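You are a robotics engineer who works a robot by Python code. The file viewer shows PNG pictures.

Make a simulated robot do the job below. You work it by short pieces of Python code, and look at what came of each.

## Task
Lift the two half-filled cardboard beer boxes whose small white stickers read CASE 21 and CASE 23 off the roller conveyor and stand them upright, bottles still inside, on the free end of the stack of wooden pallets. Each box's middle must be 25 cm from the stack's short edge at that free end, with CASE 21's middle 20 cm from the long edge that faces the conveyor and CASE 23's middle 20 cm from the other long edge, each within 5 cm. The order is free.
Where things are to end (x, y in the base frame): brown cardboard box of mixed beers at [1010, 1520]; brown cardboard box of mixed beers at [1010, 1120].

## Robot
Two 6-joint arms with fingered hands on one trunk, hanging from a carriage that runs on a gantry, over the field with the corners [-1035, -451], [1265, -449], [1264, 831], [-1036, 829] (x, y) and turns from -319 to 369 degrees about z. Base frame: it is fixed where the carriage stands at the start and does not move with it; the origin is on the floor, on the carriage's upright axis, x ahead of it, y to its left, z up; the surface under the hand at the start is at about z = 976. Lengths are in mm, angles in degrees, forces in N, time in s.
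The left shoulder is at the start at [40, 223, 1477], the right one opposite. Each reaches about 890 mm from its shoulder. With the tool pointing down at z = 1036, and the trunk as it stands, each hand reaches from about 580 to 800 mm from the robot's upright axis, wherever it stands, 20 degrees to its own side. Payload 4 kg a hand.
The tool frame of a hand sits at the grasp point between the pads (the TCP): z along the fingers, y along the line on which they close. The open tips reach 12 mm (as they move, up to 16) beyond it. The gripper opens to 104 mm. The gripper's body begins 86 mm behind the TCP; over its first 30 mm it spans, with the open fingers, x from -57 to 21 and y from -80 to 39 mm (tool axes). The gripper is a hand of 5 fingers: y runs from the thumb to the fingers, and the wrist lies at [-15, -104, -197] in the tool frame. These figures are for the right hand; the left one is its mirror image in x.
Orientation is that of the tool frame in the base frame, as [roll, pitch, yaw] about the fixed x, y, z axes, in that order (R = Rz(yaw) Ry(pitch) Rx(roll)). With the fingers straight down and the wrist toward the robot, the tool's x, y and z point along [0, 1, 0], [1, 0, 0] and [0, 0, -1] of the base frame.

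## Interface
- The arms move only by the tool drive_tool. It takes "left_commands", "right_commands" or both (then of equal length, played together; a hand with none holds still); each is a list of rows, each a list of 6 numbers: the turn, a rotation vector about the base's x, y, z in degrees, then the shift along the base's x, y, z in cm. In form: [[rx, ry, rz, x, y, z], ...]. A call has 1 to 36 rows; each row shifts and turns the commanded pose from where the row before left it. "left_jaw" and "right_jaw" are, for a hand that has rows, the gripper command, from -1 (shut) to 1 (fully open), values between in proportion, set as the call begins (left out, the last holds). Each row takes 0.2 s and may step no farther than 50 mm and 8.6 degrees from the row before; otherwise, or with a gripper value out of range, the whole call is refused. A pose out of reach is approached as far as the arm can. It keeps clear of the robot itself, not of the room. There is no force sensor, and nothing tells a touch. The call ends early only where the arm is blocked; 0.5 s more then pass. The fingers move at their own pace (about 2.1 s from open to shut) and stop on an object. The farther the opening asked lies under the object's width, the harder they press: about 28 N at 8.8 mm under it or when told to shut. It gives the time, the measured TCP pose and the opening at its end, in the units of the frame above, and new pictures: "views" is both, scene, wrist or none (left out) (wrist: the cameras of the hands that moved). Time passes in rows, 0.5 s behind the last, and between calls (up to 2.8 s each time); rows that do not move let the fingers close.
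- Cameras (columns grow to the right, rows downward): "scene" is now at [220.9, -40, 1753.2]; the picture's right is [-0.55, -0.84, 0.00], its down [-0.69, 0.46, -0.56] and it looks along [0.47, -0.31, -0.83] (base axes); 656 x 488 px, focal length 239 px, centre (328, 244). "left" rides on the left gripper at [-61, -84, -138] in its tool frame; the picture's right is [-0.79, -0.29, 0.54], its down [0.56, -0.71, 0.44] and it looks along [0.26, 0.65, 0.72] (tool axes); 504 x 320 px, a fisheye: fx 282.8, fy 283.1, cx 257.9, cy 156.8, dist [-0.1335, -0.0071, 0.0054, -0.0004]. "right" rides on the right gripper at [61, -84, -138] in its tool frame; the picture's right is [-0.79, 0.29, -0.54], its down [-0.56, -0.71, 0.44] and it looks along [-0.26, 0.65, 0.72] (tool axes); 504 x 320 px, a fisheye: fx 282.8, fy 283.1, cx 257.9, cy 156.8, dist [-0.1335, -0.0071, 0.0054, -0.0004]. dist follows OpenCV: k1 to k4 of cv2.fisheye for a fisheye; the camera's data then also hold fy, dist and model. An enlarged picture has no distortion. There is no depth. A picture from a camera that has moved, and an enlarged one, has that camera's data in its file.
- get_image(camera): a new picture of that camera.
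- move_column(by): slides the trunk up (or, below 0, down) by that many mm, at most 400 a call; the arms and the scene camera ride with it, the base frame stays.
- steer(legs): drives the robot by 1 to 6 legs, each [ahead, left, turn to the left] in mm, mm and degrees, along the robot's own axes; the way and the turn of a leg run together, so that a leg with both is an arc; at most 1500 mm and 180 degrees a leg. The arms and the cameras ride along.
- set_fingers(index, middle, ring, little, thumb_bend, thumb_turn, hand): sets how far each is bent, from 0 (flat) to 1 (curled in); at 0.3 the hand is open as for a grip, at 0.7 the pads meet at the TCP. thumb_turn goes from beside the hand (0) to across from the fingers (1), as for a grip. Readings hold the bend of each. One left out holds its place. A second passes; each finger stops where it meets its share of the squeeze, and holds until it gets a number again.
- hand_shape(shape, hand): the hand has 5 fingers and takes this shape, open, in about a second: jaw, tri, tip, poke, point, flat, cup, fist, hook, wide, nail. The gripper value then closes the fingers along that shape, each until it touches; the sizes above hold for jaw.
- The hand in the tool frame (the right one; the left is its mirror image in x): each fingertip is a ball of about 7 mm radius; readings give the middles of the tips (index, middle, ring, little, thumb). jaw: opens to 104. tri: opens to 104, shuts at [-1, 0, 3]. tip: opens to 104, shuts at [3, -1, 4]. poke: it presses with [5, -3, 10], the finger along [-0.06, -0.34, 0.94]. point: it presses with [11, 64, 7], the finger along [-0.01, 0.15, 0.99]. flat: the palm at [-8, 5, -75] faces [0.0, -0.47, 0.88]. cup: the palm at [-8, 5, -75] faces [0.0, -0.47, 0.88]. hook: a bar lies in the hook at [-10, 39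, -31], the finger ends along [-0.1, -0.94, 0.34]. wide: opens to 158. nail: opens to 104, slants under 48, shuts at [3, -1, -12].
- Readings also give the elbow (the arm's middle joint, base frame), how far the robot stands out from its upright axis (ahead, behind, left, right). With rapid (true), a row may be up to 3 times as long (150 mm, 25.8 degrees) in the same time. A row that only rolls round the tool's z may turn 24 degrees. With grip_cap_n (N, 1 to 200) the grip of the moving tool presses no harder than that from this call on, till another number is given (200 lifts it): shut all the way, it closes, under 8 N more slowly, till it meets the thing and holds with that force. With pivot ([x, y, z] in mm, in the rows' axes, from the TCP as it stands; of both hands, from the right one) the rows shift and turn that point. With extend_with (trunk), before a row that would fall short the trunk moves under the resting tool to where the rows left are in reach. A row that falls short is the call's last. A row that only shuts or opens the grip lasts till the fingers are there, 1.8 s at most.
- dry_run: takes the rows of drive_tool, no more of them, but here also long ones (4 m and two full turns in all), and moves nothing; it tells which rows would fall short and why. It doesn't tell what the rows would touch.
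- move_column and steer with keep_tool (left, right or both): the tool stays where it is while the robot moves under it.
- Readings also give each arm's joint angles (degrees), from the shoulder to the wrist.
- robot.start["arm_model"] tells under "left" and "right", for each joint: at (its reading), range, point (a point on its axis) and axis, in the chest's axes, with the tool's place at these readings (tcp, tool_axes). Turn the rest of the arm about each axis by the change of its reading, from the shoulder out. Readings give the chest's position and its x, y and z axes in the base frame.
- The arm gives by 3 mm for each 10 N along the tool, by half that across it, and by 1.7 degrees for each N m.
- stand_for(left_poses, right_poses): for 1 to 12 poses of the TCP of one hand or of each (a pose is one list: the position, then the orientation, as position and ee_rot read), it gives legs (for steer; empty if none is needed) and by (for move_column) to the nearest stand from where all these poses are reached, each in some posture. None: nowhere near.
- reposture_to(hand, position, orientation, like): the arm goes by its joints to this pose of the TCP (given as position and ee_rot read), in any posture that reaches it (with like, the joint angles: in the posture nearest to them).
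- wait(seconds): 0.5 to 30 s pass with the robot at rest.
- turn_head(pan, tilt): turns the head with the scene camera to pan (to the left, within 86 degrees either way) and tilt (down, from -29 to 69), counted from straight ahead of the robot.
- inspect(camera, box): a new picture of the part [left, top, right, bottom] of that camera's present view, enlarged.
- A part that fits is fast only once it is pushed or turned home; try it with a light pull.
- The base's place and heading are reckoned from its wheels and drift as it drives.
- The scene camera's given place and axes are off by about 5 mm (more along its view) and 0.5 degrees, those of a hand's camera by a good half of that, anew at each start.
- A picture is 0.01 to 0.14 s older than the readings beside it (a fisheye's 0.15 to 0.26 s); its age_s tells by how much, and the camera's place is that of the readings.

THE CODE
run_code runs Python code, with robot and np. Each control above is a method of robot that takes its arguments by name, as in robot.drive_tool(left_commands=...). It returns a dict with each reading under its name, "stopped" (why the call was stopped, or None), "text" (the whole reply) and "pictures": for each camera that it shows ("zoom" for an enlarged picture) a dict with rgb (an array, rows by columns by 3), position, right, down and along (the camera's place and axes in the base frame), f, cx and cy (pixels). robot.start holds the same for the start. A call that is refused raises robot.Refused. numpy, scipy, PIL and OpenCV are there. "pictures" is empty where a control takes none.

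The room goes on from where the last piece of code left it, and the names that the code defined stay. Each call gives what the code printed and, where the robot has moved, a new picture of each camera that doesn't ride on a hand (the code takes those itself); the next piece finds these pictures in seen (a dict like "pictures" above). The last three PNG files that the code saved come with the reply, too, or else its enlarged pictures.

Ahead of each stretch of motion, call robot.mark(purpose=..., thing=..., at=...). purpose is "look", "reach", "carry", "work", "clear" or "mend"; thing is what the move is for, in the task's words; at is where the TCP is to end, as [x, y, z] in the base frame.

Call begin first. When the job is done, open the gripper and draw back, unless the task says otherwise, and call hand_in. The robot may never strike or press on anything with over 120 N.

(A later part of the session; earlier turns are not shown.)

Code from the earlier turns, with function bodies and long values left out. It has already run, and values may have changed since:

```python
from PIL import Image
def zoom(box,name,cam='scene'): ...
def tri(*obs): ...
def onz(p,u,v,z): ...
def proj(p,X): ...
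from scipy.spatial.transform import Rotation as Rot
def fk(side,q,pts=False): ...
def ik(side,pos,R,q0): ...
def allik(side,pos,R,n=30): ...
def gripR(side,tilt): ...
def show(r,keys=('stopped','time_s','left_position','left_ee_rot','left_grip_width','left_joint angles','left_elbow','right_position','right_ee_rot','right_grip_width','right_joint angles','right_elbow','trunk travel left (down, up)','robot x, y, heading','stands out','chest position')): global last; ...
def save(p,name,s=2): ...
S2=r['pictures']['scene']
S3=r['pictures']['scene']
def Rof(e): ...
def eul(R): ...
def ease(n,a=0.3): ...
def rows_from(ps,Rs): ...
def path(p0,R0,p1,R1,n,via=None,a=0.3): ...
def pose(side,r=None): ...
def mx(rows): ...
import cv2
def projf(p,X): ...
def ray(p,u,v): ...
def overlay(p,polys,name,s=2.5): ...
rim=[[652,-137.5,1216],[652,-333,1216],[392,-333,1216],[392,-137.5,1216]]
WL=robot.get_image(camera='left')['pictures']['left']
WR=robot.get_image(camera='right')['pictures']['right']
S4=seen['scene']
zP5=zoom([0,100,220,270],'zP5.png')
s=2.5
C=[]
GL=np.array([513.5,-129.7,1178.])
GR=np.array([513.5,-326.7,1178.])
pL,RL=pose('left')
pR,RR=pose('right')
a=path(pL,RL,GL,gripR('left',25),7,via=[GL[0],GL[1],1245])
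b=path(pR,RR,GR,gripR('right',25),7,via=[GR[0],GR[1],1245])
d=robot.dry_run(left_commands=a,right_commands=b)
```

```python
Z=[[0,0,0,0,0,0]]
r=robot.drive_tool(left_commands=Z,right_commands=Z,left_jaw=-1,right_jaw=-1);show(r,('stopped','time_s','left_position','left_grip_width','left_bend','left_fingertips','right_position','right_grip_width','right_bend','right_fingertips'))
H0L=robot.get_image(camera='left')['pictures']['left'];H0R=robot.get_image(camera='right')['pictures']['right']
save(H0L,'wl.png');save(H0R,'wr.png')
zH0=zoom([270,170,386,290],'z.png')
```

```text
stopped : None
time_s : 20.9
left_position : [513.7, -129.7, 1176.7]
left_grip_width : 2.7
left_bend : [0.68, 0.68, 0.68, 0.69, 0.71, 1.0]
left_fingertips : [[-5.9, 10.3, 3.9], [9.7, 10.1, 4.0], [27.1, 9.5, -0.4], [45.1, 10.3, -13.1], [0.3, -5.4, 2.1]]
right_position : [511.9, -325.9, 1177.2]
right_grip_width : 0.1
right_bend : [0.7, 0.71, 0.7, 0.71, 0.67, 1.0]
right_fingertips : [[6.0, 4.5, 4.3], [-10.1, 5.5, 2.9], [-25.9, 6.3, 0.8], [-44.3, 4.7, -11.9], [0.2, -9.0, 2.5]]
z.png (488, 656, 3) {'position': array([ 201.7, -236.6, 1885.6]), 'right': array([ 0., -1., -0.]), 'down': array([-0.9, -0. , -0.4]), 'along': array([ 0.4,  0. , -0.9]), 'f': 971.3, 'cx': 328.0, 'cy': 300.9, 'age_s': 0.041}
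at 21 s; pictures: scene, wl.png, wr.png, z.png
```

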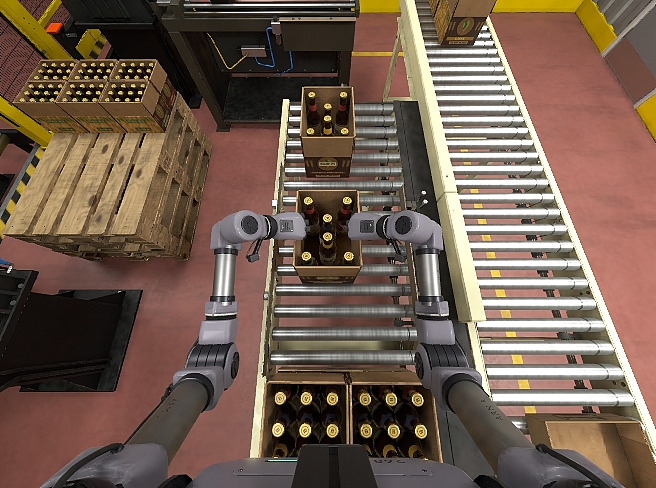

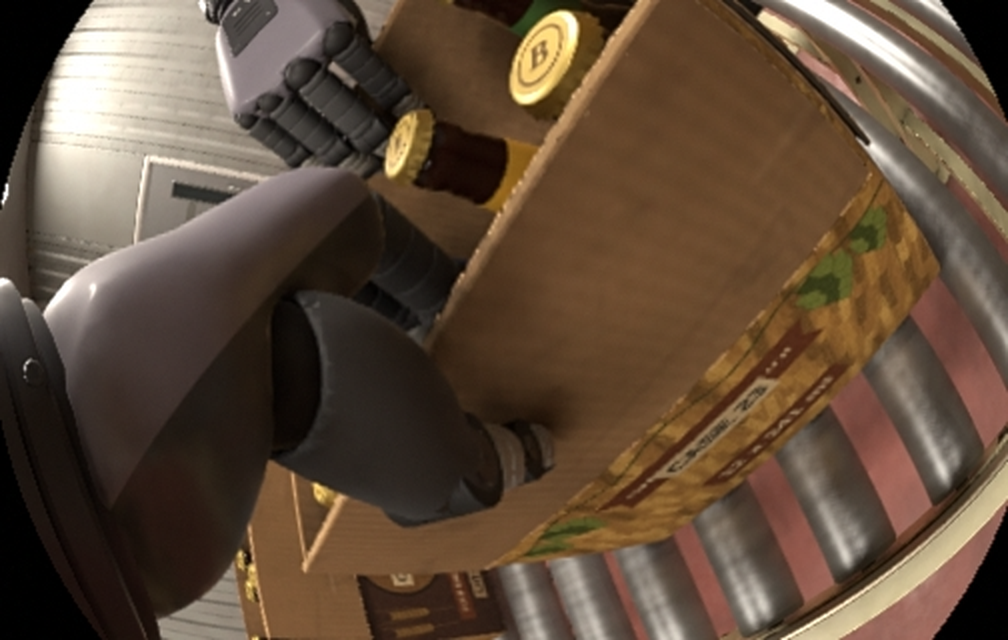

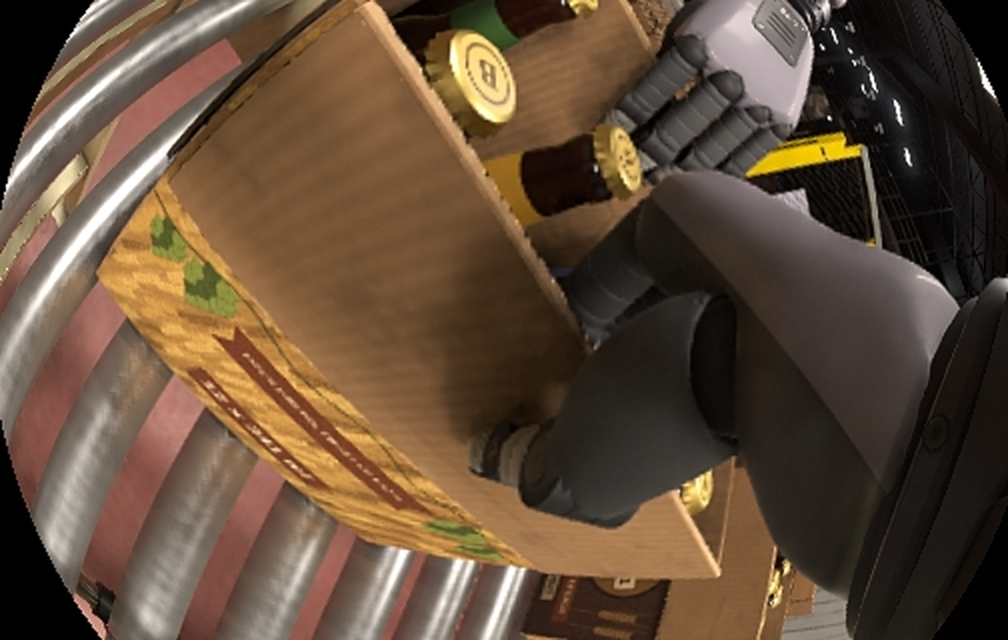

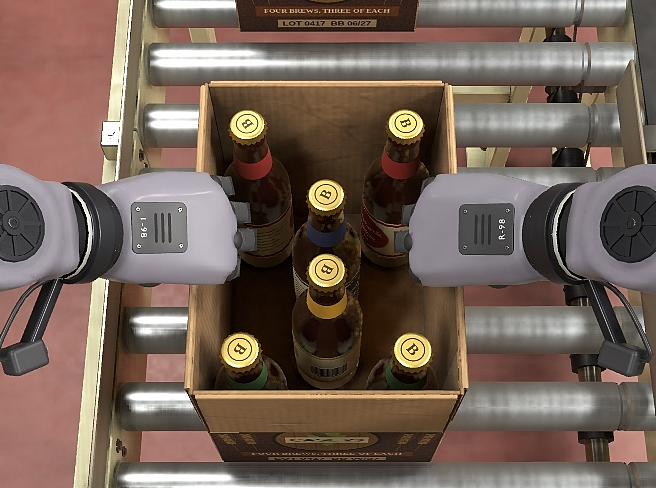

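```python
robot.mark(purpose="carry",thing="beer box CASE 23",at=[1108,1517,778])
up=[[0,0,0,0,0,z] for z in (0.2,0.4,0.6,0.6,0.5,0.2)]
r=robot.drive_tool(left_commands=up,right_commands=up,views='wrist')
K=('stopped','time_s','left_position','left_ee_rot','left_grip_width','left_bend','left_fingertips','right_position','right_ee_rot','right_grip_width','right_bend','right_fingertips','chest position','robot x, y, heading')
show(r,K)
save(r['pictures']['left'],'wl.png');save(r['pictures']['right'],'wr.png')
zH1=zoom([270,170,386,290],'z.png')
```

```text
stopped : None
time_s : 22.6
left_position : [508.3, -128.8, 1198.3]
left_ee_rot : [-179.7, -24.1, -0.2]
left_grip_width : 2.7
left_bend : [0.67, 0.67, 0.67, 0.68, 0.72, 1.0]
left_fingertips : [[-5.9, 10.3, 3.9], [10.3, 10.9, 3.2], [26.6, 10.6, 0.7], [45.3, 10.5, -11.8], [0.3, -5.4, 2.1]]
right_position : [506.7, -325.6, 1197.0]
right_ee_rot : [-179.7, 24.1, -179.1]
right_grip_width : 0.1
right_bend : [0.7, 0.7, 0.7, 0.71, 0.68, 1.0]
right_fingertips : [[6.2, 6.3, 3.9], [-9.6, 5.7, 4.1], [-25.9, 6.3, 0.8], [-44.3, 4.7, -11.9], [0.2, -9.0, 2.5]]
chest position : [-17.2, -237.2, 1623.3]
robot x, y, heading : [-16.0, -237.1, 0.0]
z.png (488, 656, 3) {'position': array([ 200.9, -236.6, 1885. ]), 'right': array([ 0., -1., -0.]), 'down': array([-0.9, -0. , -0.4]), 'along': array([ 0.4,  0. , -0.9]), 'f': 971.3, 'cx': 328.0, 'cy': 300.9, 'age_s': 0.034}
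at 23 s; pictures: scene, wl.png, wr.png, z.png
```

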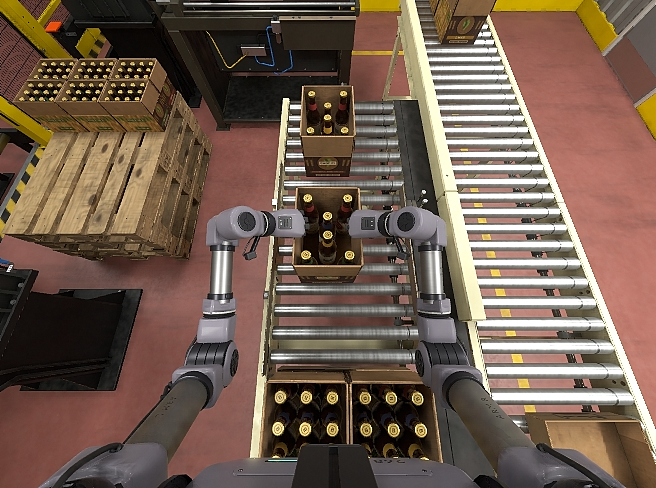

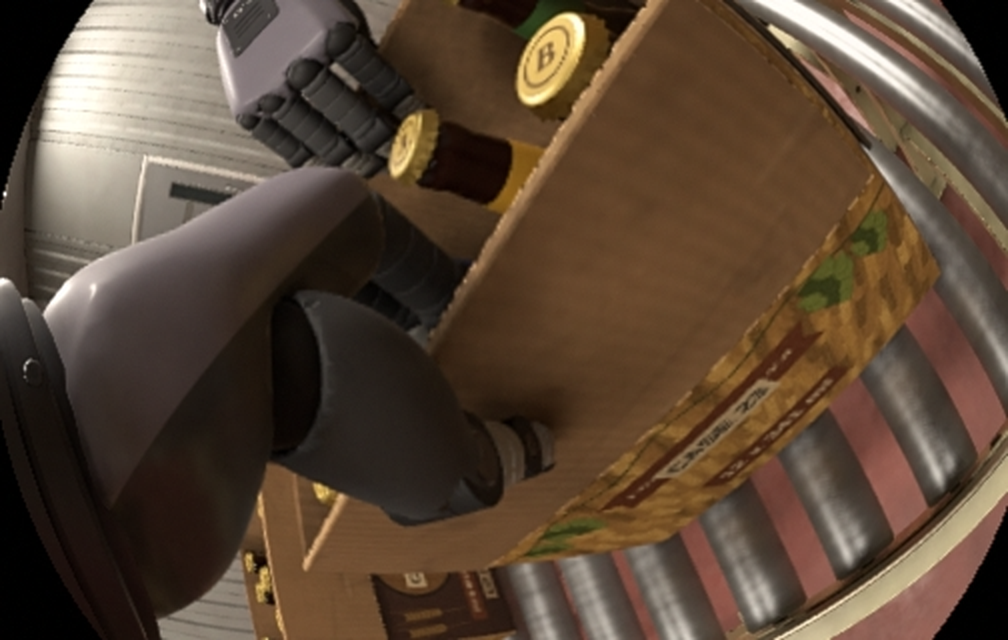

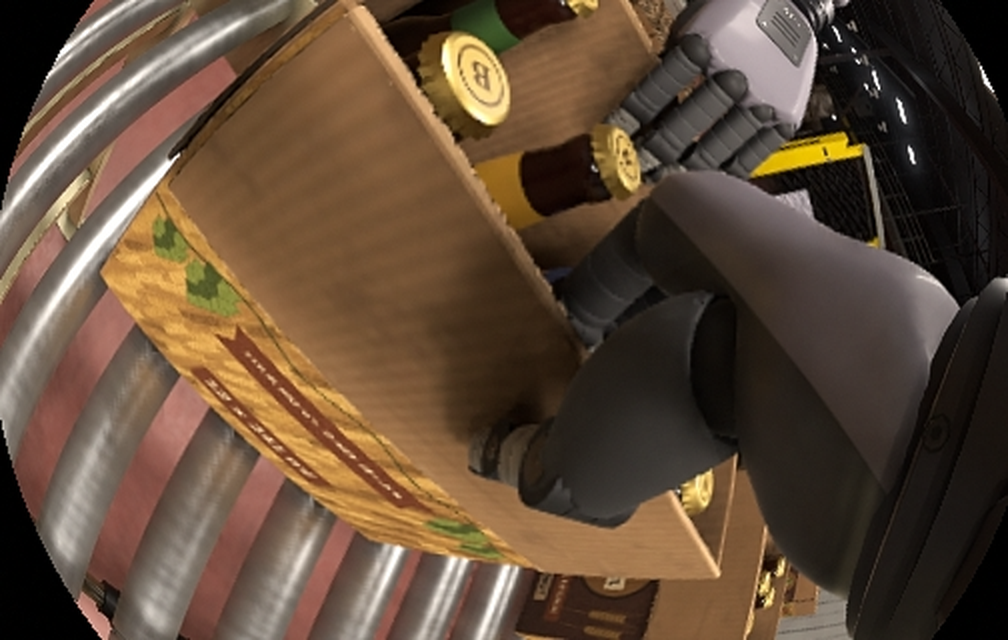

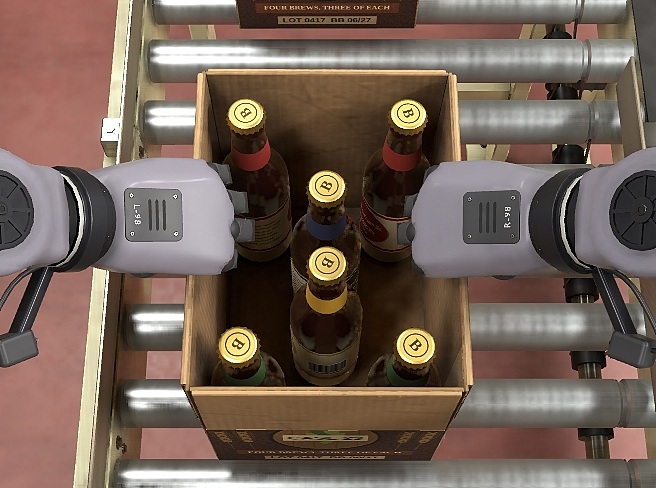

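```python
I=np.eye(3)
up=path([0,0,0],I,[0,0,110],I,8,a=0.4)
r=robot.drive_tool(left_commands=up,right_commands=up,views='wrist')
show(r,K)
H2L,H2R=r['pictures']['left'],r['pictures']['right']
Image.fromarray(np.vstack([np.hstack([H0L['rgb'],H0R['rgb']]),np.hstack([H2L['rgb'],H2R['rgb']])])).resize((1512,960),Image.LANCZOS).save('cmp.png')
for d,dz in ((695,-447),(705,-447),(700,-400),(700,-350),(600,-447)):
    print(d,dz,ik('right',np.array([d,-98,dz]),gripR('right',25),[45,3,0,42,-137,70,71]))
def legpath(p,leg,n=40):
    A,L,T=leg;T=np.radians(T);out=[]
    for s in np.linspace(0,1,n):
        th=T*s
        if abs(T)<1e-6: d=np.array([A,L])*s
        else: d=np.array([[np.sin(th),-(1-np.cos(th))],[1-np.cos(th),np.sin(th)]])@[A,L]/T
        h=np.radians(p[2]);out.append([p[0]+np.cos(h)*d[0]-np.sin(h)*d[1],p[1]+np.sin(h)*d[0]+np.cos(h)*d[1],p[2]+np.degrees(th)])
    return np.array(out)
def legto(p,q):
    h=np.radians(p[2]);T=np.radians(q[2]-p[2]);d=np.array([[np.cos(h),np.sin(h)],[-np.sin(h),np.cos(h)]])@(np.array(q[:2])-p[:2])
    if abs(T)>1e-6: d=np.linalg.solve(np.array([[np.sin(T),-(1-np.cos(T))],[1-np.cos(T),np.sin(T)]])/T,d)
    return [round(float(d[0]),1),round(float(d[1]),1),round(float(np.degrees(T)),2)]
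p0=np.array(last['robot x, y, heading'])
for mid in ([100,100,15],[200,100,25],[330,120,35],[400,170,40]):
    l1=legto(p0,mid);l2=legto(np.array(mid),[1010,822,90]);P=np.vstack([legpath(p0,l1),legpath(mid,l2)])
    md=1e9
    for x,y,h in P:
        h=np.radians(h);Rm=np.array([[np.cos(h),-np.sin(h)],[np.sin(h),np.cos(h)]])
        for c in [(395+260*t,-100) for t in np.linspace(0,1,8)]+[(655,y_) for y_ in np.linspace(-100,110,8)]:
            w=Rm@c+[x,y];md=min(md,np.hypot(max(878-w[0],0,w[0]-1145),max(-335-w[1],0,w[1]+128)))
    print(mid,l1,l2,'gap to CASE 21',round(md),'max xy',P[:,0].max(),P[:,1].max())
Rz90=Rot.from_euler('z',90,degrees=True).as_matrix()
print(robot.stand_for(left_poses=[[912,1517,778]+eul(Rz90@gripR('left',25))],right_poses=[[1108,1517,778]+eul(Rz90@gripR('right',25))])['text'])
```

```text
stopped : None
time_s : 24.6
left_position : [509.1, -129.0, 1308.9]
left_ee_rot : [-179.8, -24.1, -0.1]
left_grip_width : 2.5
left_bend : [0.67, 0.67, 0.67, 0.68, 0.72, 1.0]
left_fingertips : [[-5.9, 10.3, 3.9], [10.3, 10.9, 3.2], [26.6, 10.6, 0.7], [45.3, 10.5, -11.8], [0.4, -4.0, 2.0]]
right_position : [509.5, -326.8, 1307.1]
right_ee_rot : [-179.7, 24.2, -179.3]
right_grip_width : 0.1
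right_bend : [0.7, 0.7, 0.7, 0.71, 0.68, 1.0]
right_fingertips : [[6.2, 6.3, 3.9], [-9.6, 5.7, 4.1], [-25.9, 6.3, 0.8], [-44.3, 4.7, -11.9], [0.2, -9.0, 2.5]]
chest position : [-17.2, -237.3, 1623.3]
robot x, y, heading : [-16.0, -237.1, 0.0]
695 -447 (array([  49.4,    2.1,    0. ,   26.7, -134.2,   61.3,   62.5]), np.float64(5.280633458508532e-13))
705 -447 (array([  54.2,    1.9,    0. ,   17. , -132.4,   57.8,   58.5]), np.float64(3.3026474047394024e-13))
700 -400 (array([  49.2,    2.5,    0. ,   36.3, -137.1,   68.2,   69.6]), np.float64(3.0592575842963814e-13))
700 -350 (array([  49.7,    2.7,    0. ,   44.9, -138.9,   75.1,   75.9]), np.float64(3.277477348504871e-13))
600 -447 (array([  26.8,    3.2,    0. ,   67.3, -137.8,   74.2,   76. ]), np.float64(1.2829387410867167e-11))
[100, 100, 15] [159.5, 320.0, 15.0] [1211.4, -303.6, 75.0] gap to CASE 21 168 max xy 1009.9499426927517 822.0032223946807
[200, 100, 25] [286.1, 284.6, 25.0] [1102.3, -311.7, 65.0] gap to CASE 21 130 max xy 1010.0248365106285 821.9737037706785
[330, 120, 35] [444.2, 240.2, 35.0] [973.6, -290.0, 55.0] gap to CASE 21 93 max xy 1009.9655539508587 821.991637594052
[400, 170, 40] [541.1, 245.2, 40.0] [876.3, -286.3, 50.0] gap to CASE 21 79 max xy 1010.0209929884089 822.0429741359371
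legs: [[975.0, 1063.7, 0.0], [0.0, 0.0, 90.0]]
by: -600.0
at 25 s; pictures: scene, cmp.png
```

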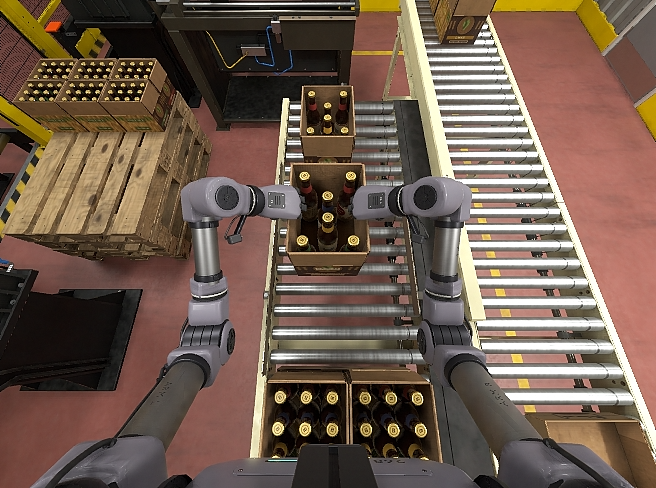

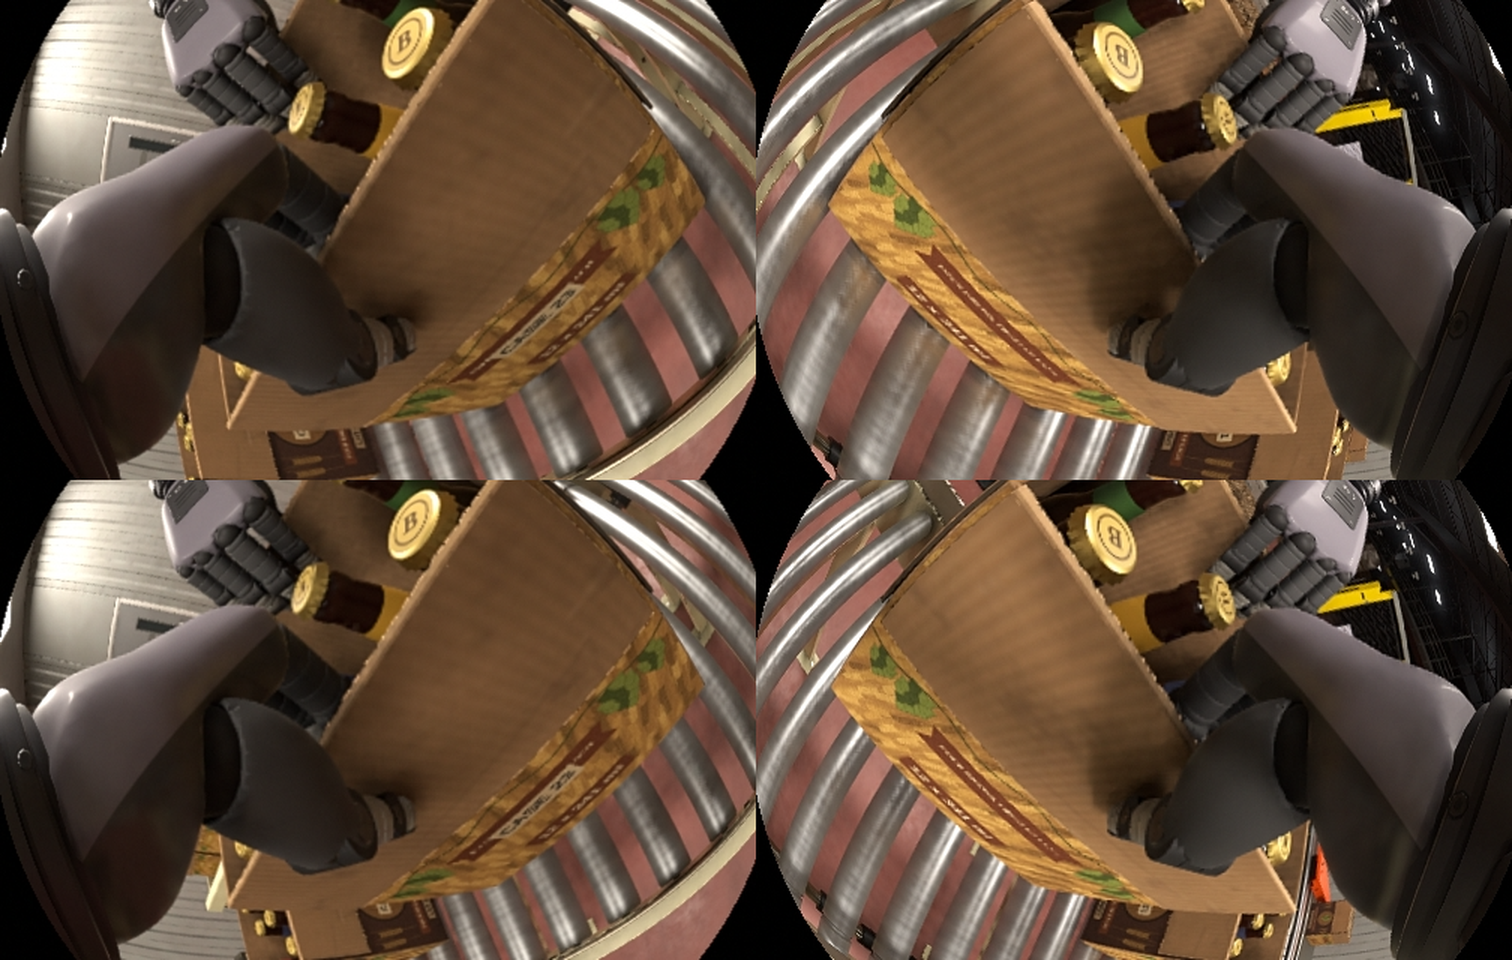

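```python
mid=[100,100,15]
l1=legto(p0,mid);l2=legto(np.array(mid),[1010,822,90])
robot.mark(purpose="carry",thing="beer box CASE 23",at=[1108,1517,778])
r=robot.steer(legs=[l1,l2]);show(r,K)
print(r['text'][:200])
S5=r['pictures']['scene'];save(S5,'s5.png')
a=robot.get_image(camera='left')['pictures']['left'];b=robot.get_image(camera='right')['pictures']['right']
Image.fromarray(np.vstack([np.hstack([H2L['rgb'],H2R['rgb']]),np.hstack([a['rgb'],b['rgb']])])).resize((1512,960),Image.LANCZOS).save('cmp.png')
```

```text
stopped : None
time_s : 32.8
left_position : [916.4, 1337.4, 1308.0]
left_ee_rot : [-179.8, -24.2, 89.0]
left_grip_width : 2.3
left_bend : [0.67, 0.67, 0.67, 0.68, 0.72, 1.0]
left_fingertips : [[-5.9, 10.3, 3.9], [10.3, 10.9, 3.2], [26.6, 10.6, 0.7], [45.3, 10.5, -11.8], [0.4, -4.0, 2.0]]
right_position : [1114.3, 1333.4, 1307.6]
right_ee_rot : [-179.6, 24.1, -90.0]
right_grip_width : 0.1
right_bend : [0.69, 0.7, 0.7, 0.71, 0.68, 1.0]
right_fingertips : [[6.2, 6.3, 3.9], [-9.6, 5.7, 4.1], [-25.9, 6.3, 0.8], [-44.3, 4.7, -11.9], [0.2, -9.0, 2.5]]
chest position : [1015.4, 808.5, 1625.0]
robot x, y, heading : [1012.5, 811.9, 89.1]
time_s: 32.8
left_position: [916.4, 1337.4, 1308.0]
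left_ee_rot: [-179.8, -24.2, 89.0]
left_grip_width: 2.3
left_shape: jaw
left_bend: [0.67, 0.67, 0.67, 0.68, 0.72, 1.0]
left_fingertips: [[-5.9, 10.3
at 33 s; pictures: scene, s5.png, cmp.png
```

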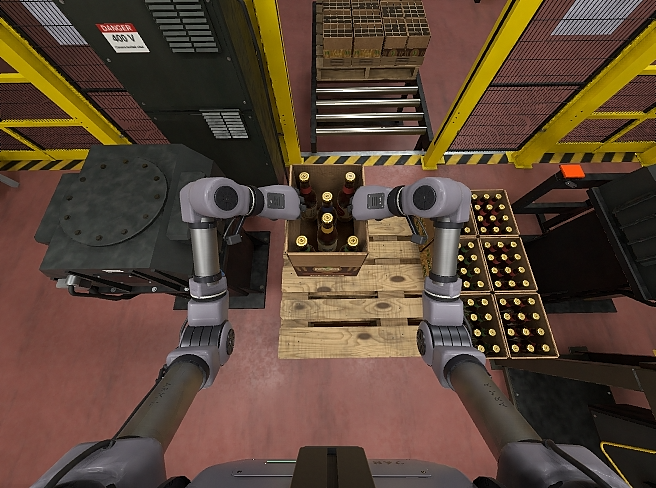

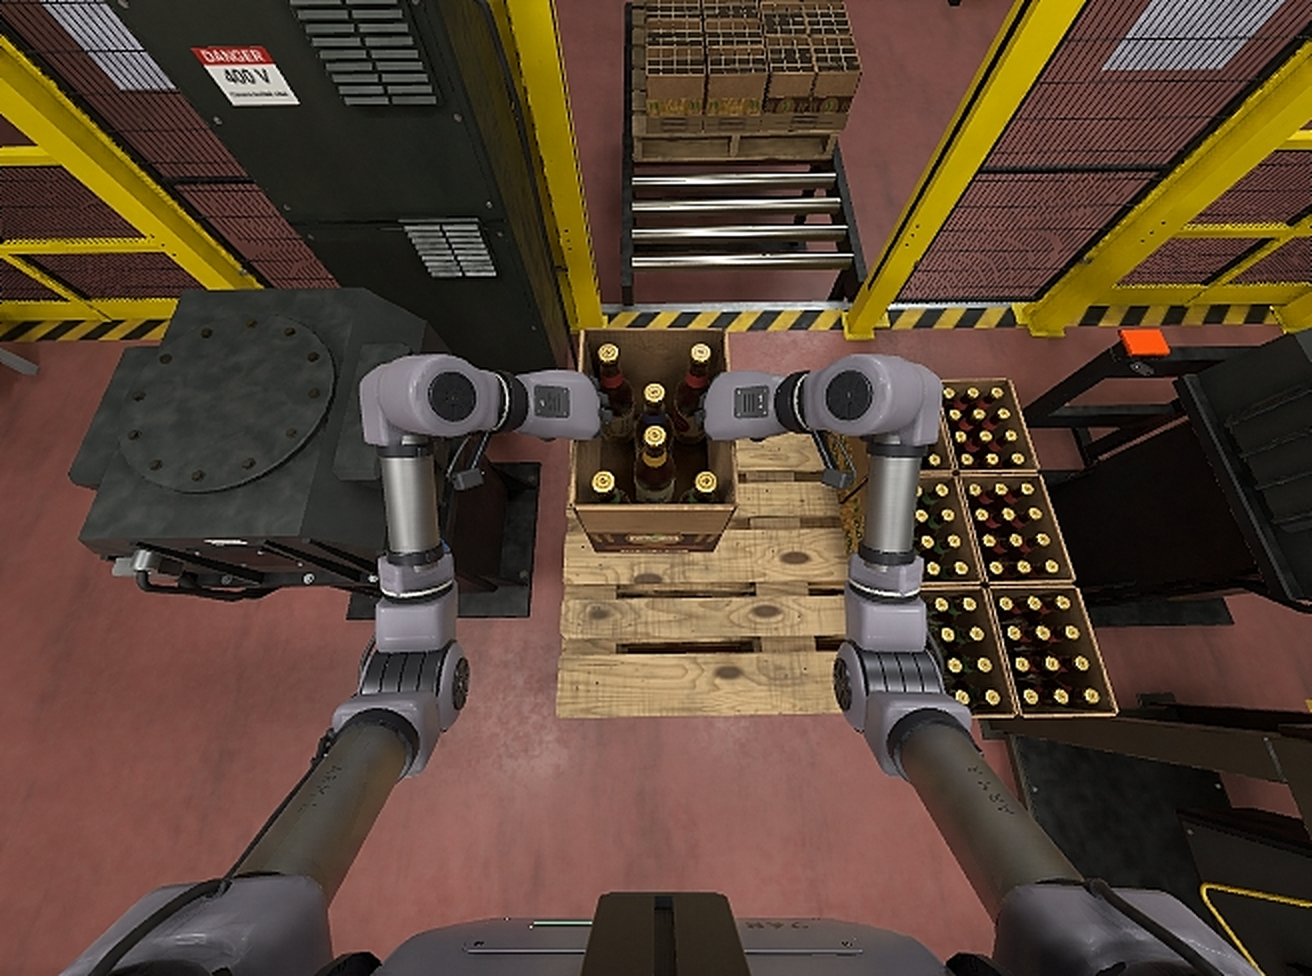

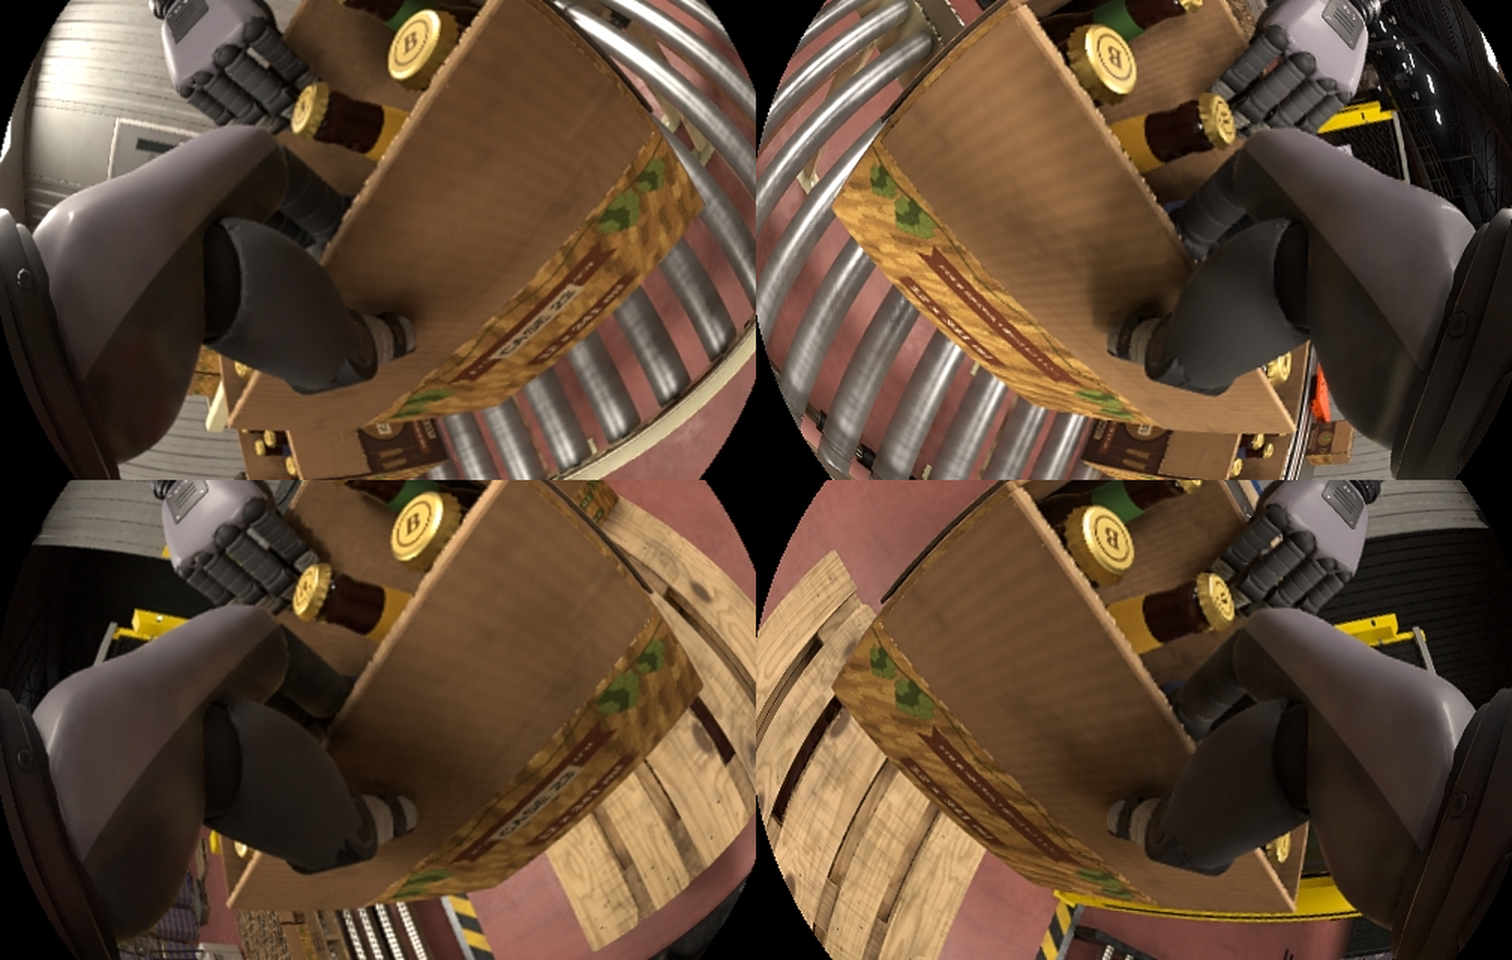

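```python
W5L,W5R=a,b
zP6=zoom([265,250,435,372],'zP6.png')
print([onz(S5,u/2,v/2,576) for u,v in [(556,717),(840,715),(566,535)]])
print('pedestal', [onz(S5,430/2,322/2,z) for z in (700,900,1100)],[onz(S5,370/2,290/2,z) for z in (900,1100)])
r=robot.move_column(by=-400);show(r,K)
S6=robot.get_image(camera='scene')['pictures']['scene'];save(S6,'s6.png')
W6L=robot.get_image(camera='left')['pictures']['left'];W6R=robot.get_image(camera='right')['pictures']['right']
Image.fromarray(np.vstack([np.hstack([W5L['rgb'],W5R['rgb']]),np.hstack([W6L['rgb'],W6R['rgb']])])).resize((1512,960),Image.LANCZOS).save('cmp.png')
```

```text
zP6.png (488, 656, 3) {'position': array([1019. , 1026.8, 1885. ]), 'right': array([ 1., -0., -0.]), 'down': array([-0. , -0.9, -0.4]), 'along': array([ 0. ,  0.4, -0.9]), 'f': 921.6, 'cx': 243.1, 'cy': -14.5, 'age_s': 0.041}
[array([769.6, 928.1, 576. ]), array([1474.2,  922.3,  576. ]), array([ 769.5, 1394.1,  576. ])]
pedestal [array([ 339. , 2042.2,  700. ]), array([ 453.8, 1870.8,  900. ]), array([ 568.6, 1699.5, 1100. ])] [array([ 279.5, 1977.8,  900. ]), array([ 429.6, 1784.7, 1100. ])]
stopped : None
time_s : 38.3
left_position : [916.1, 1334.5, 905.9]
left_ee_rot : [-179.3, -23.5, 88.7]
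left_grip_width : 2.3
left_bend : [0.67, 0.67, 0.67, 0.68, 0.72, 1.0]
left_fingertips : [[-5.9, 10.3, 3.9], [10.3, 10.9, 3.2], [26.6, 10.6, 0.7], [45.3, 10.5, -11.8], [0.4, -4.0, 2.0]]
right_position : [1114.3, 1331.7, 904.1]
right_ee_rot : [-179.3, 23.3, -89.7]
right_grip_width : 0.1
right_bend : [0.69, 0.7, 0.7, 0.71, 0.68, 1.0]
right_fingertips : [[6.2, 6.3, 3.9], [-9.6, 5.7, 4.1], [-25.9, 6.3, 0.8], [-44.3, 4.7, -11.9], [0.2, -9.0, 2.5]]
chest position : [1016.1, 807.9, 1223.2]
robot x, y, heading : [1012.5, 812.2, 89.1]
at 38 s; pictures: scene, zP6.png, s6.png, cmp.png
```

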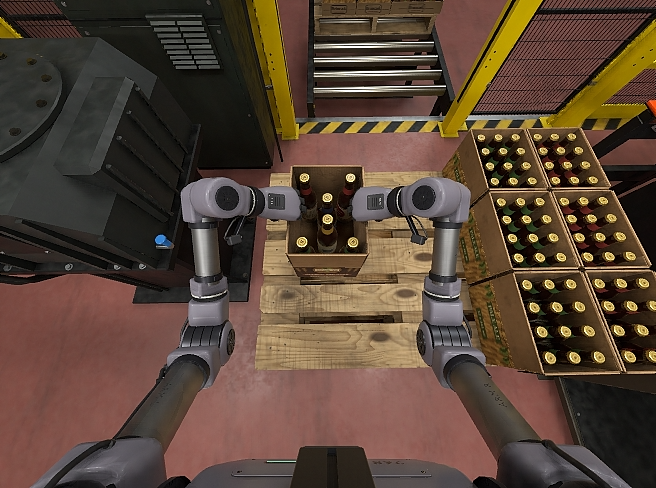

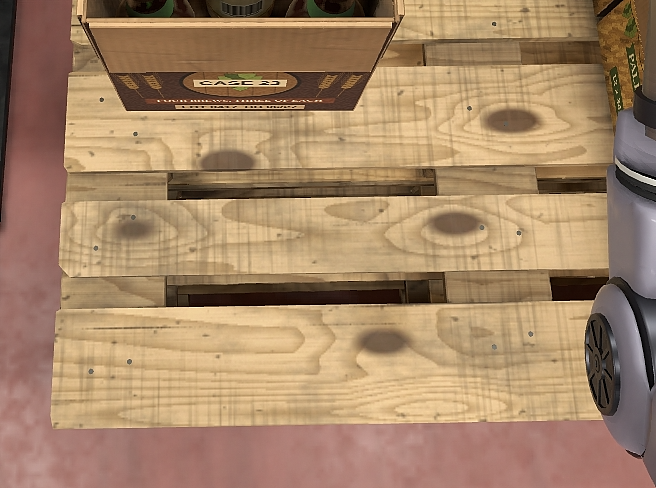

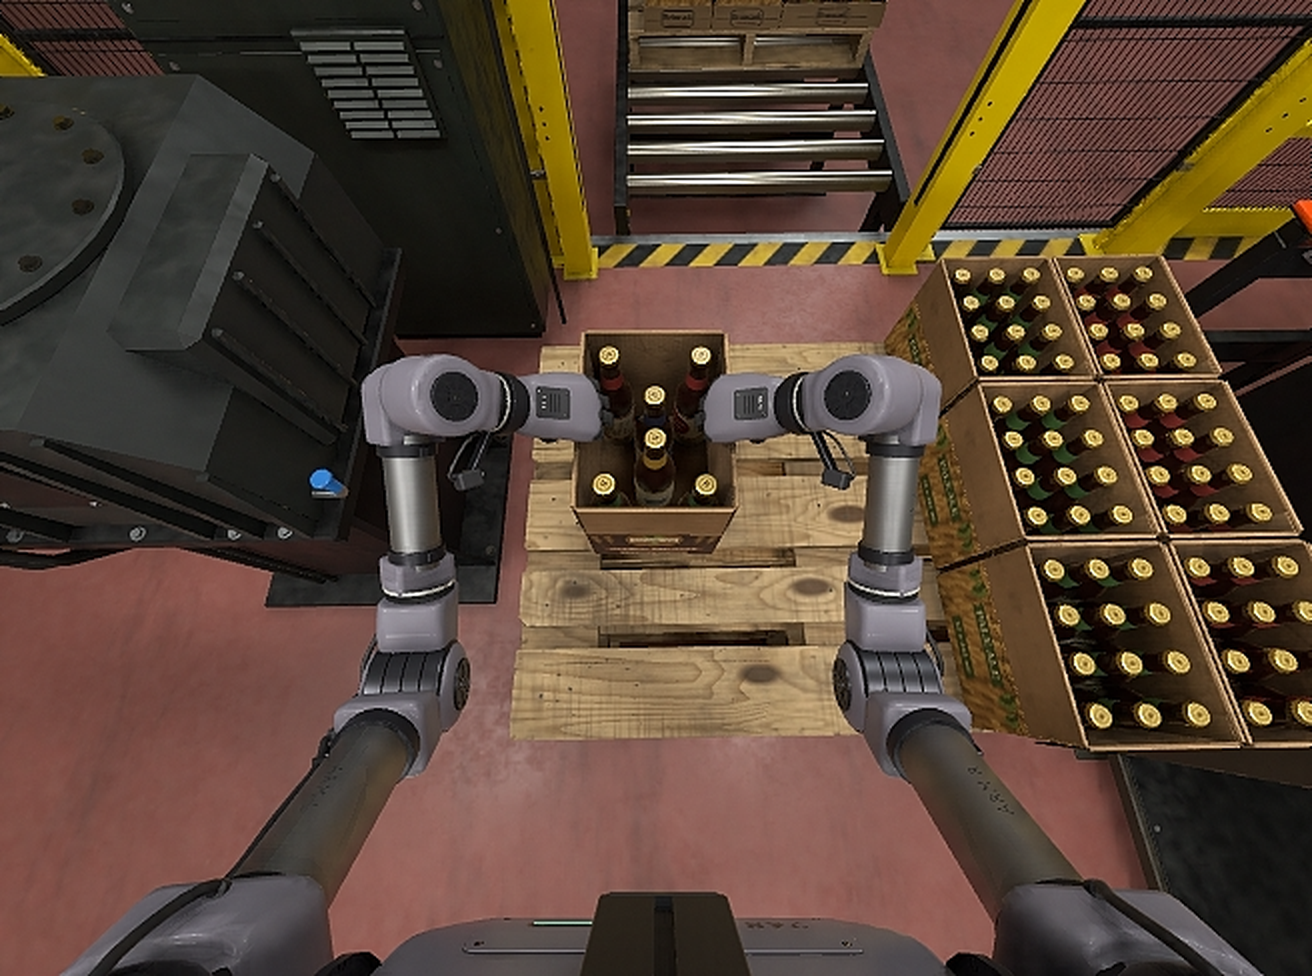

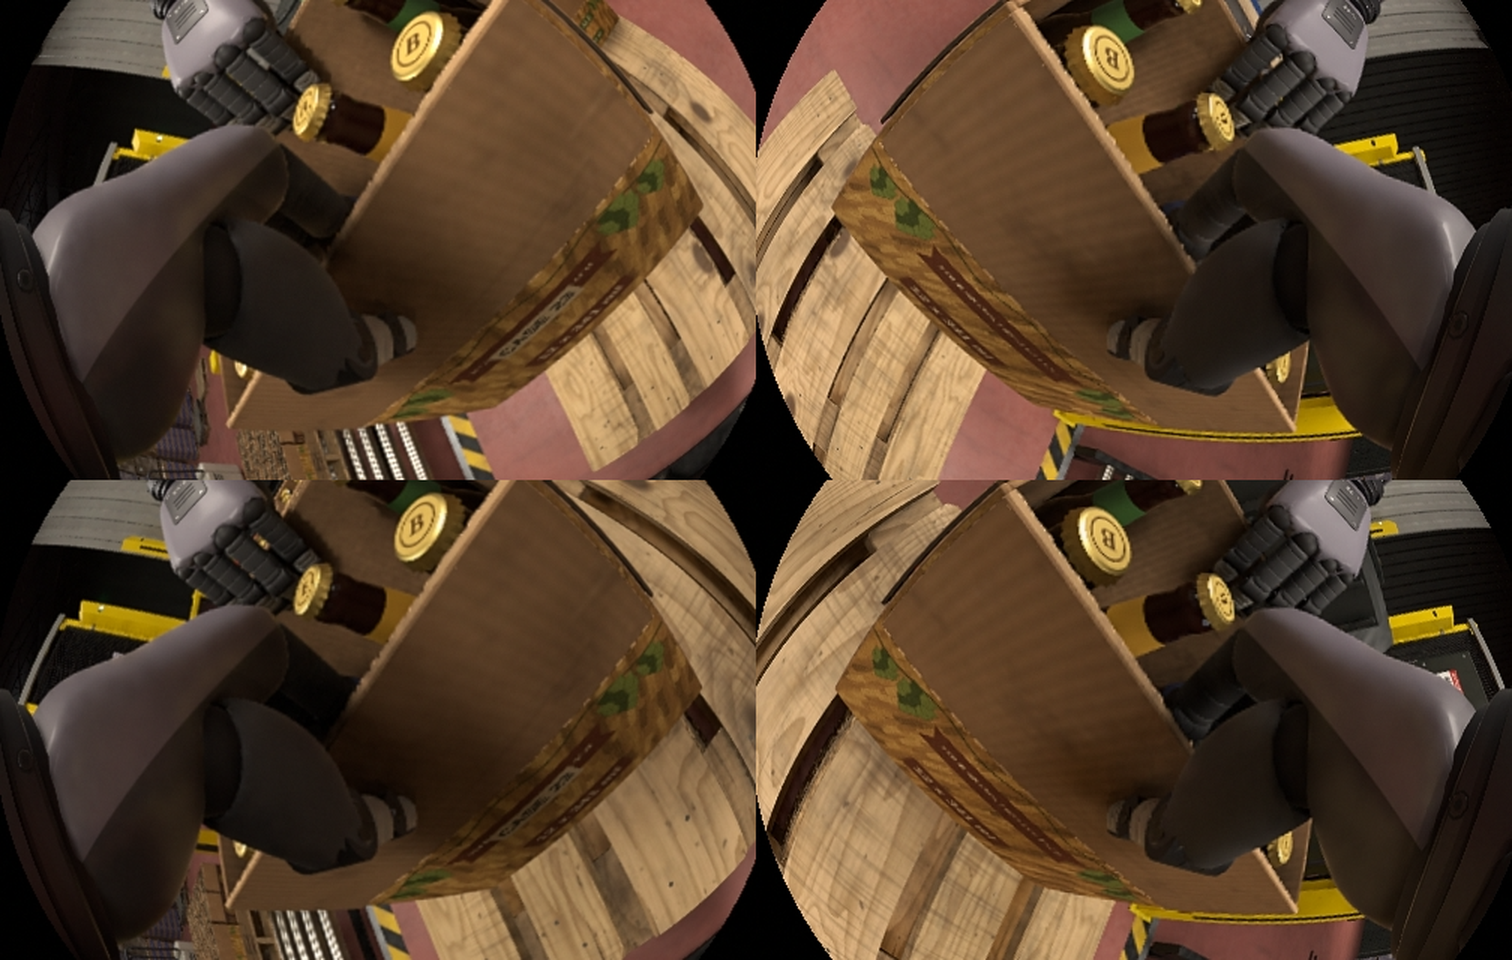

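```python
zP7=zoom([245,275,435,385],'zP7.png')
zP8=zoom([250,155,450,215],'zP8.png')
for z in (566,576,586):
    print(z,[onz(S6,u/2,v/2,z) for u,v in [(509,739),(850,736),(542,347),(880,342)]])
print(tri((zP6,51,429),(S6,509/2,739/2)))
print(tri((W5L,597/1.5,471/1.5),(W6L,445/1.5,(958-480)/1.5)))
print('W5L far-left corner',onz(W5L,597/1.5,471/1.5,576),'W5R near-left',onz(W5R,(836-756)/1.5,70/1.5,576))
```

```text
zP7.png (488, 656, 3) {'position': array([1019.1, 1026.2, 1485.3]), 'right': array([ 1., -0.,  0.]), 'down': array([-0. , -0.9, -0.4]), 'along': array([ 0. ,  0.4, -0.9]), 'f': 824.6, 'cx': 286.6, 'cy': -52.9, 'age_s': 0.039}
zP8.png (488, 656, 3) {'position': array([1019.1, 1026.2, 1485.3]), 'right': array([ 1., -0.,  0.]), 'down': array([-0. , -0.9, -0.4]), 'along': array([ 0. ,  0.4, -0.9]), 'f': 783.4, 'cx': 255.8, 'cy': 437.5, 'age_s': 0.039}
566 [array([765.5, 924. , 566. ]), array([1351.1,  920.1,  566. ]), array([ 763.8, 1737.9,  566. ]), array([1553.9, 1740.6,  566. ])]
576 [array([768.3, 925.1, 576. ]), array([1347.5,  921.2,  576. ]), array([ 766.6, 1730.2,  576. ]), array([1548.1, 1732.9,  576. ])]
586 [array([771. , 926.2, 586. ]), array([1343.9,  922.4,  586. ]), array([ 769.4, 1722.4,  586. ]), array([1542.3, 1725.1,  586. ])]
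(array([776.4, 928.4, 605.5]), [0.0, 0.0])
(array([ 822.3, 1587.6,  722.9]), [60.2, 60.2])
W5L far-left corner [ 754.4 1704.8  576. ] W5R near-left [755.8 928.1 576. ]
at 38 s; pictures: zP7.png, zP8.png
```

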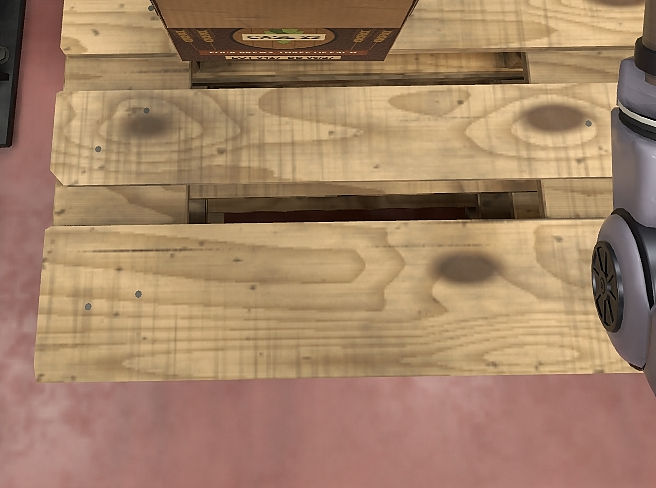

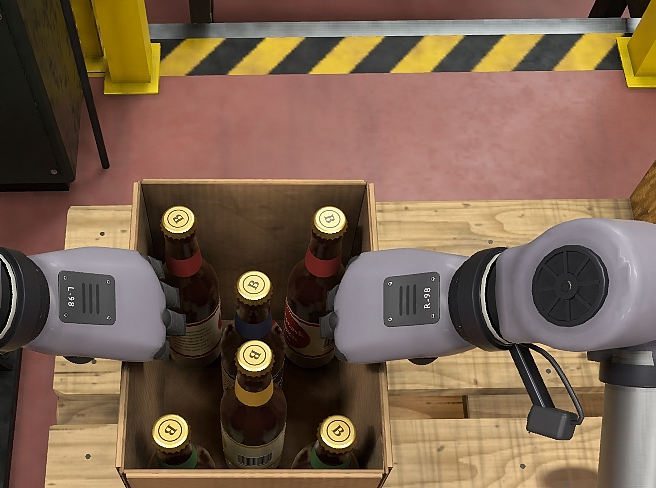

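```python
prs=[((91,371),(88,306)),((129,362),(138,294)),((482,228),(588,124)),((96,248),(98,149)),((133,217),(146,110)),((51,429),(35,381)),((551,270),(541,178))][:6]
for z in (560,570,576,582,590,600):
    A=np.array([onz(zP6,*a,z) for a,b in prs]);B=np.array([onz(zP7,*b,z) for a,b in prs])
    print(z,[round(float(np.linalg.norm(A[i]-A[2])-np.linalg.norm(B[i]-B[2])),1) for i in (0,1,3,4,5)],(A-B).mean(0))
for z in (570,576,582):
    print(z,onz(zP7,35,381,z),onz(zP7,640,373,z),onz(zP8,69,206,z),onz(zP8,630,199,z))
# box rim as the scene camera sees it, against the hands
zr=last['left_position'][2]+37.5
Rm=np.array([onz(zP8,u,v,zr) for u,v in [(139,182),(369,183),(388,471),(122,470)]]);print(Rm,Rm.mean(0),(np.array(last['left_position'])+last['right_position'])/2)
ch=np.array(last['chest position']);hd=last['robot x, y, heading'][2];Rh=Rot.from_euler('z',hd,degrees=True).as_matrix()
for zt in (777,827,857):
  for side,x in (('left',912),('right',1110)):
    print(zt,side,ik(side,Rh.T@(np.array([x,1521,zt])-ch),gripR(side,25),[45,3,0,42,-137,70,71]))
```

```text
560 [-3.4, -2.5, -3.7, -3.0, -2.3] [1.7 2.2 0. ]
570 [-1.5, -0.8, -1.8, -1.4, -0.3] [1.3 2.3 0. ]
576 [-0.5, 0.2, -0.8, -0.5, 1.0] [1.1 2.4 0. ]
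582 [0.7, 1.2, 0.3, 0.5, 2.3] [0.9 2.5 0. ]
590 [2.2, 2.6, 1.7, 1.8, 4.0] [0.6 2.6 0. ]
600 [4.0, 4.2, 3.4, 3.4, 6.0] [0.2 2.8 0. ]
570 [768.8 923.9 570. ] [1368.3  922.3  570. ] [ 765.2 1735.2  570. ] [1560.9 1735.7  570. ]
576 [770.5 924.6 576. ] [1366.  923.  576.] [ 766.9 1730.6  576. ] [1557.4 1731.1  576. ]
582 [772.1 925.2 582. ] [1363.7  923.6  582. ] [ 768.5 1725.9  582. ] [1553.8 1726.4  582. ]
[[ 926.4 1469.8  943.4]
 [1121.6 1465.9  943.4]
 [1118.2 1208.2  943.4]
 [ 924.1 1211.8  943.4]] [1022.6 1338.9  943.4] [1015.2 1333.1  905. ]
777 left (array([  60.3,    3.1,    0. ,    4.1, -128.4,   54.3,   51.3]), np.float64(1.7003742430010363e-13))
777 right (array([  61.4,    0.3,    0. ,    2. , -129.3,   51.2,   52.5]), np.float64(3.0821574147884667))
827 left (array([  52.8,    3.9,    0. ,   29.9, -135.2,   67. ,   66.4]), np.float64(2.333925568035159e-13))
827 right (array([  54.2,    0.9,    0. ,   27.2, -137.2,   64.3,   67.5]), np.float64(8.420750533480356e-13))
857 left (array([  52.4,    4.1,    0. ,   36.3, -136.6,   71.5,   70.8]), np.float64(2.129988602522319e-12))
857 right (array([  53.6,    1.1,    0. ,   34.2, -138.9,   69.2,   72.1]), np.float64(7.64859700810018e-13))
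at 38 s; pictures: none, as the robot has not moved
```

```python
print('bottom near edge',onz(zP7,181,61,zr-240),onz(zP7,385,60,zr-240))
print('on conveyor: bottom',onz(zH0,216,462,976),onz(zH0,431,462,976),'rim',onz(zH0,191,392,1216),onz(zH0,462,391,1216))
robot.mark(purpose="carry",thing="beer box CASE 23",at=[1110,1517,777])
r=robot.move_column(by=-90);show(r,K+('left_joint angles','right_joint angles'))
zq=zoom([270,150,386,290],'z.png')
```

```text
bottom near edge [ 919.9 1212.3  703.4] [1116.9 1210.4  703.4]
on conveyor: bottom [ 392.5 -130.7  976. ] [ 392.6 -333.7  976. ] rim [ 392.5 -138.7 1216. ] [ 393.4 -332.1 1216. ]
stopped : None
time_s : 39.9
left_position : [916.0, 1335.0, 816.3]
left_ee_rot : [-179.4, -23.5, 88.7]
left_grip_width : 2.3
left_bend : [0.67, 0.67, 0.67, 0.68, 0.72, 1.0]
left_fingertips : [[-6.4, 10.9, 4.7], [10.3, 10.9, 3.2], [26.6, 10.6, 0.7], [45.3, 10.5, -11.8], [0.4, -4.0, 2.0]]
right_position : [1114.0, 1332.5, 815.0]
right_ee_rot : [-179.4, 23.3, -89.7]
right_grip_width : 0.1
right_bend : [0.69, 0.7, 0.7, 0.71, 0.68, 1.0]
right_fingertips : [[6.2, 6.3, 3.9], [-9.6, 5.7, 4.1], [-25.9, 6.3, 0.8], [-44.3, 4.7, -11.9], [0.2, -9.0, 2.5]]
chest position : [1014.7, 809.4, 1132.3]
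robot x, y, heading : [1012.5, 812.2, 89.1]
left_joint angles : [23.7, 6.5, 0.0, 98.8, -136.5, 96.8, 95.7]
right_joint angles : [23.8, 3.6, 0.0, 98.7, -139.2, 97.6, 94.9]
z.png (488, 656, 3) {'position': array([1019. , 1026.4, 1395.2]), 'right': array([ 1., -0.,  0.]), 'down': array([-0. , -0.9, -0.4]), 'along': array([ 0. ,  0.4, -0.9]), 'f': 832.5, 'cx': 328.0, 'cy': 327.7, 'age_s': 0.036}
at 40 s; pictures: scene, z.png
```

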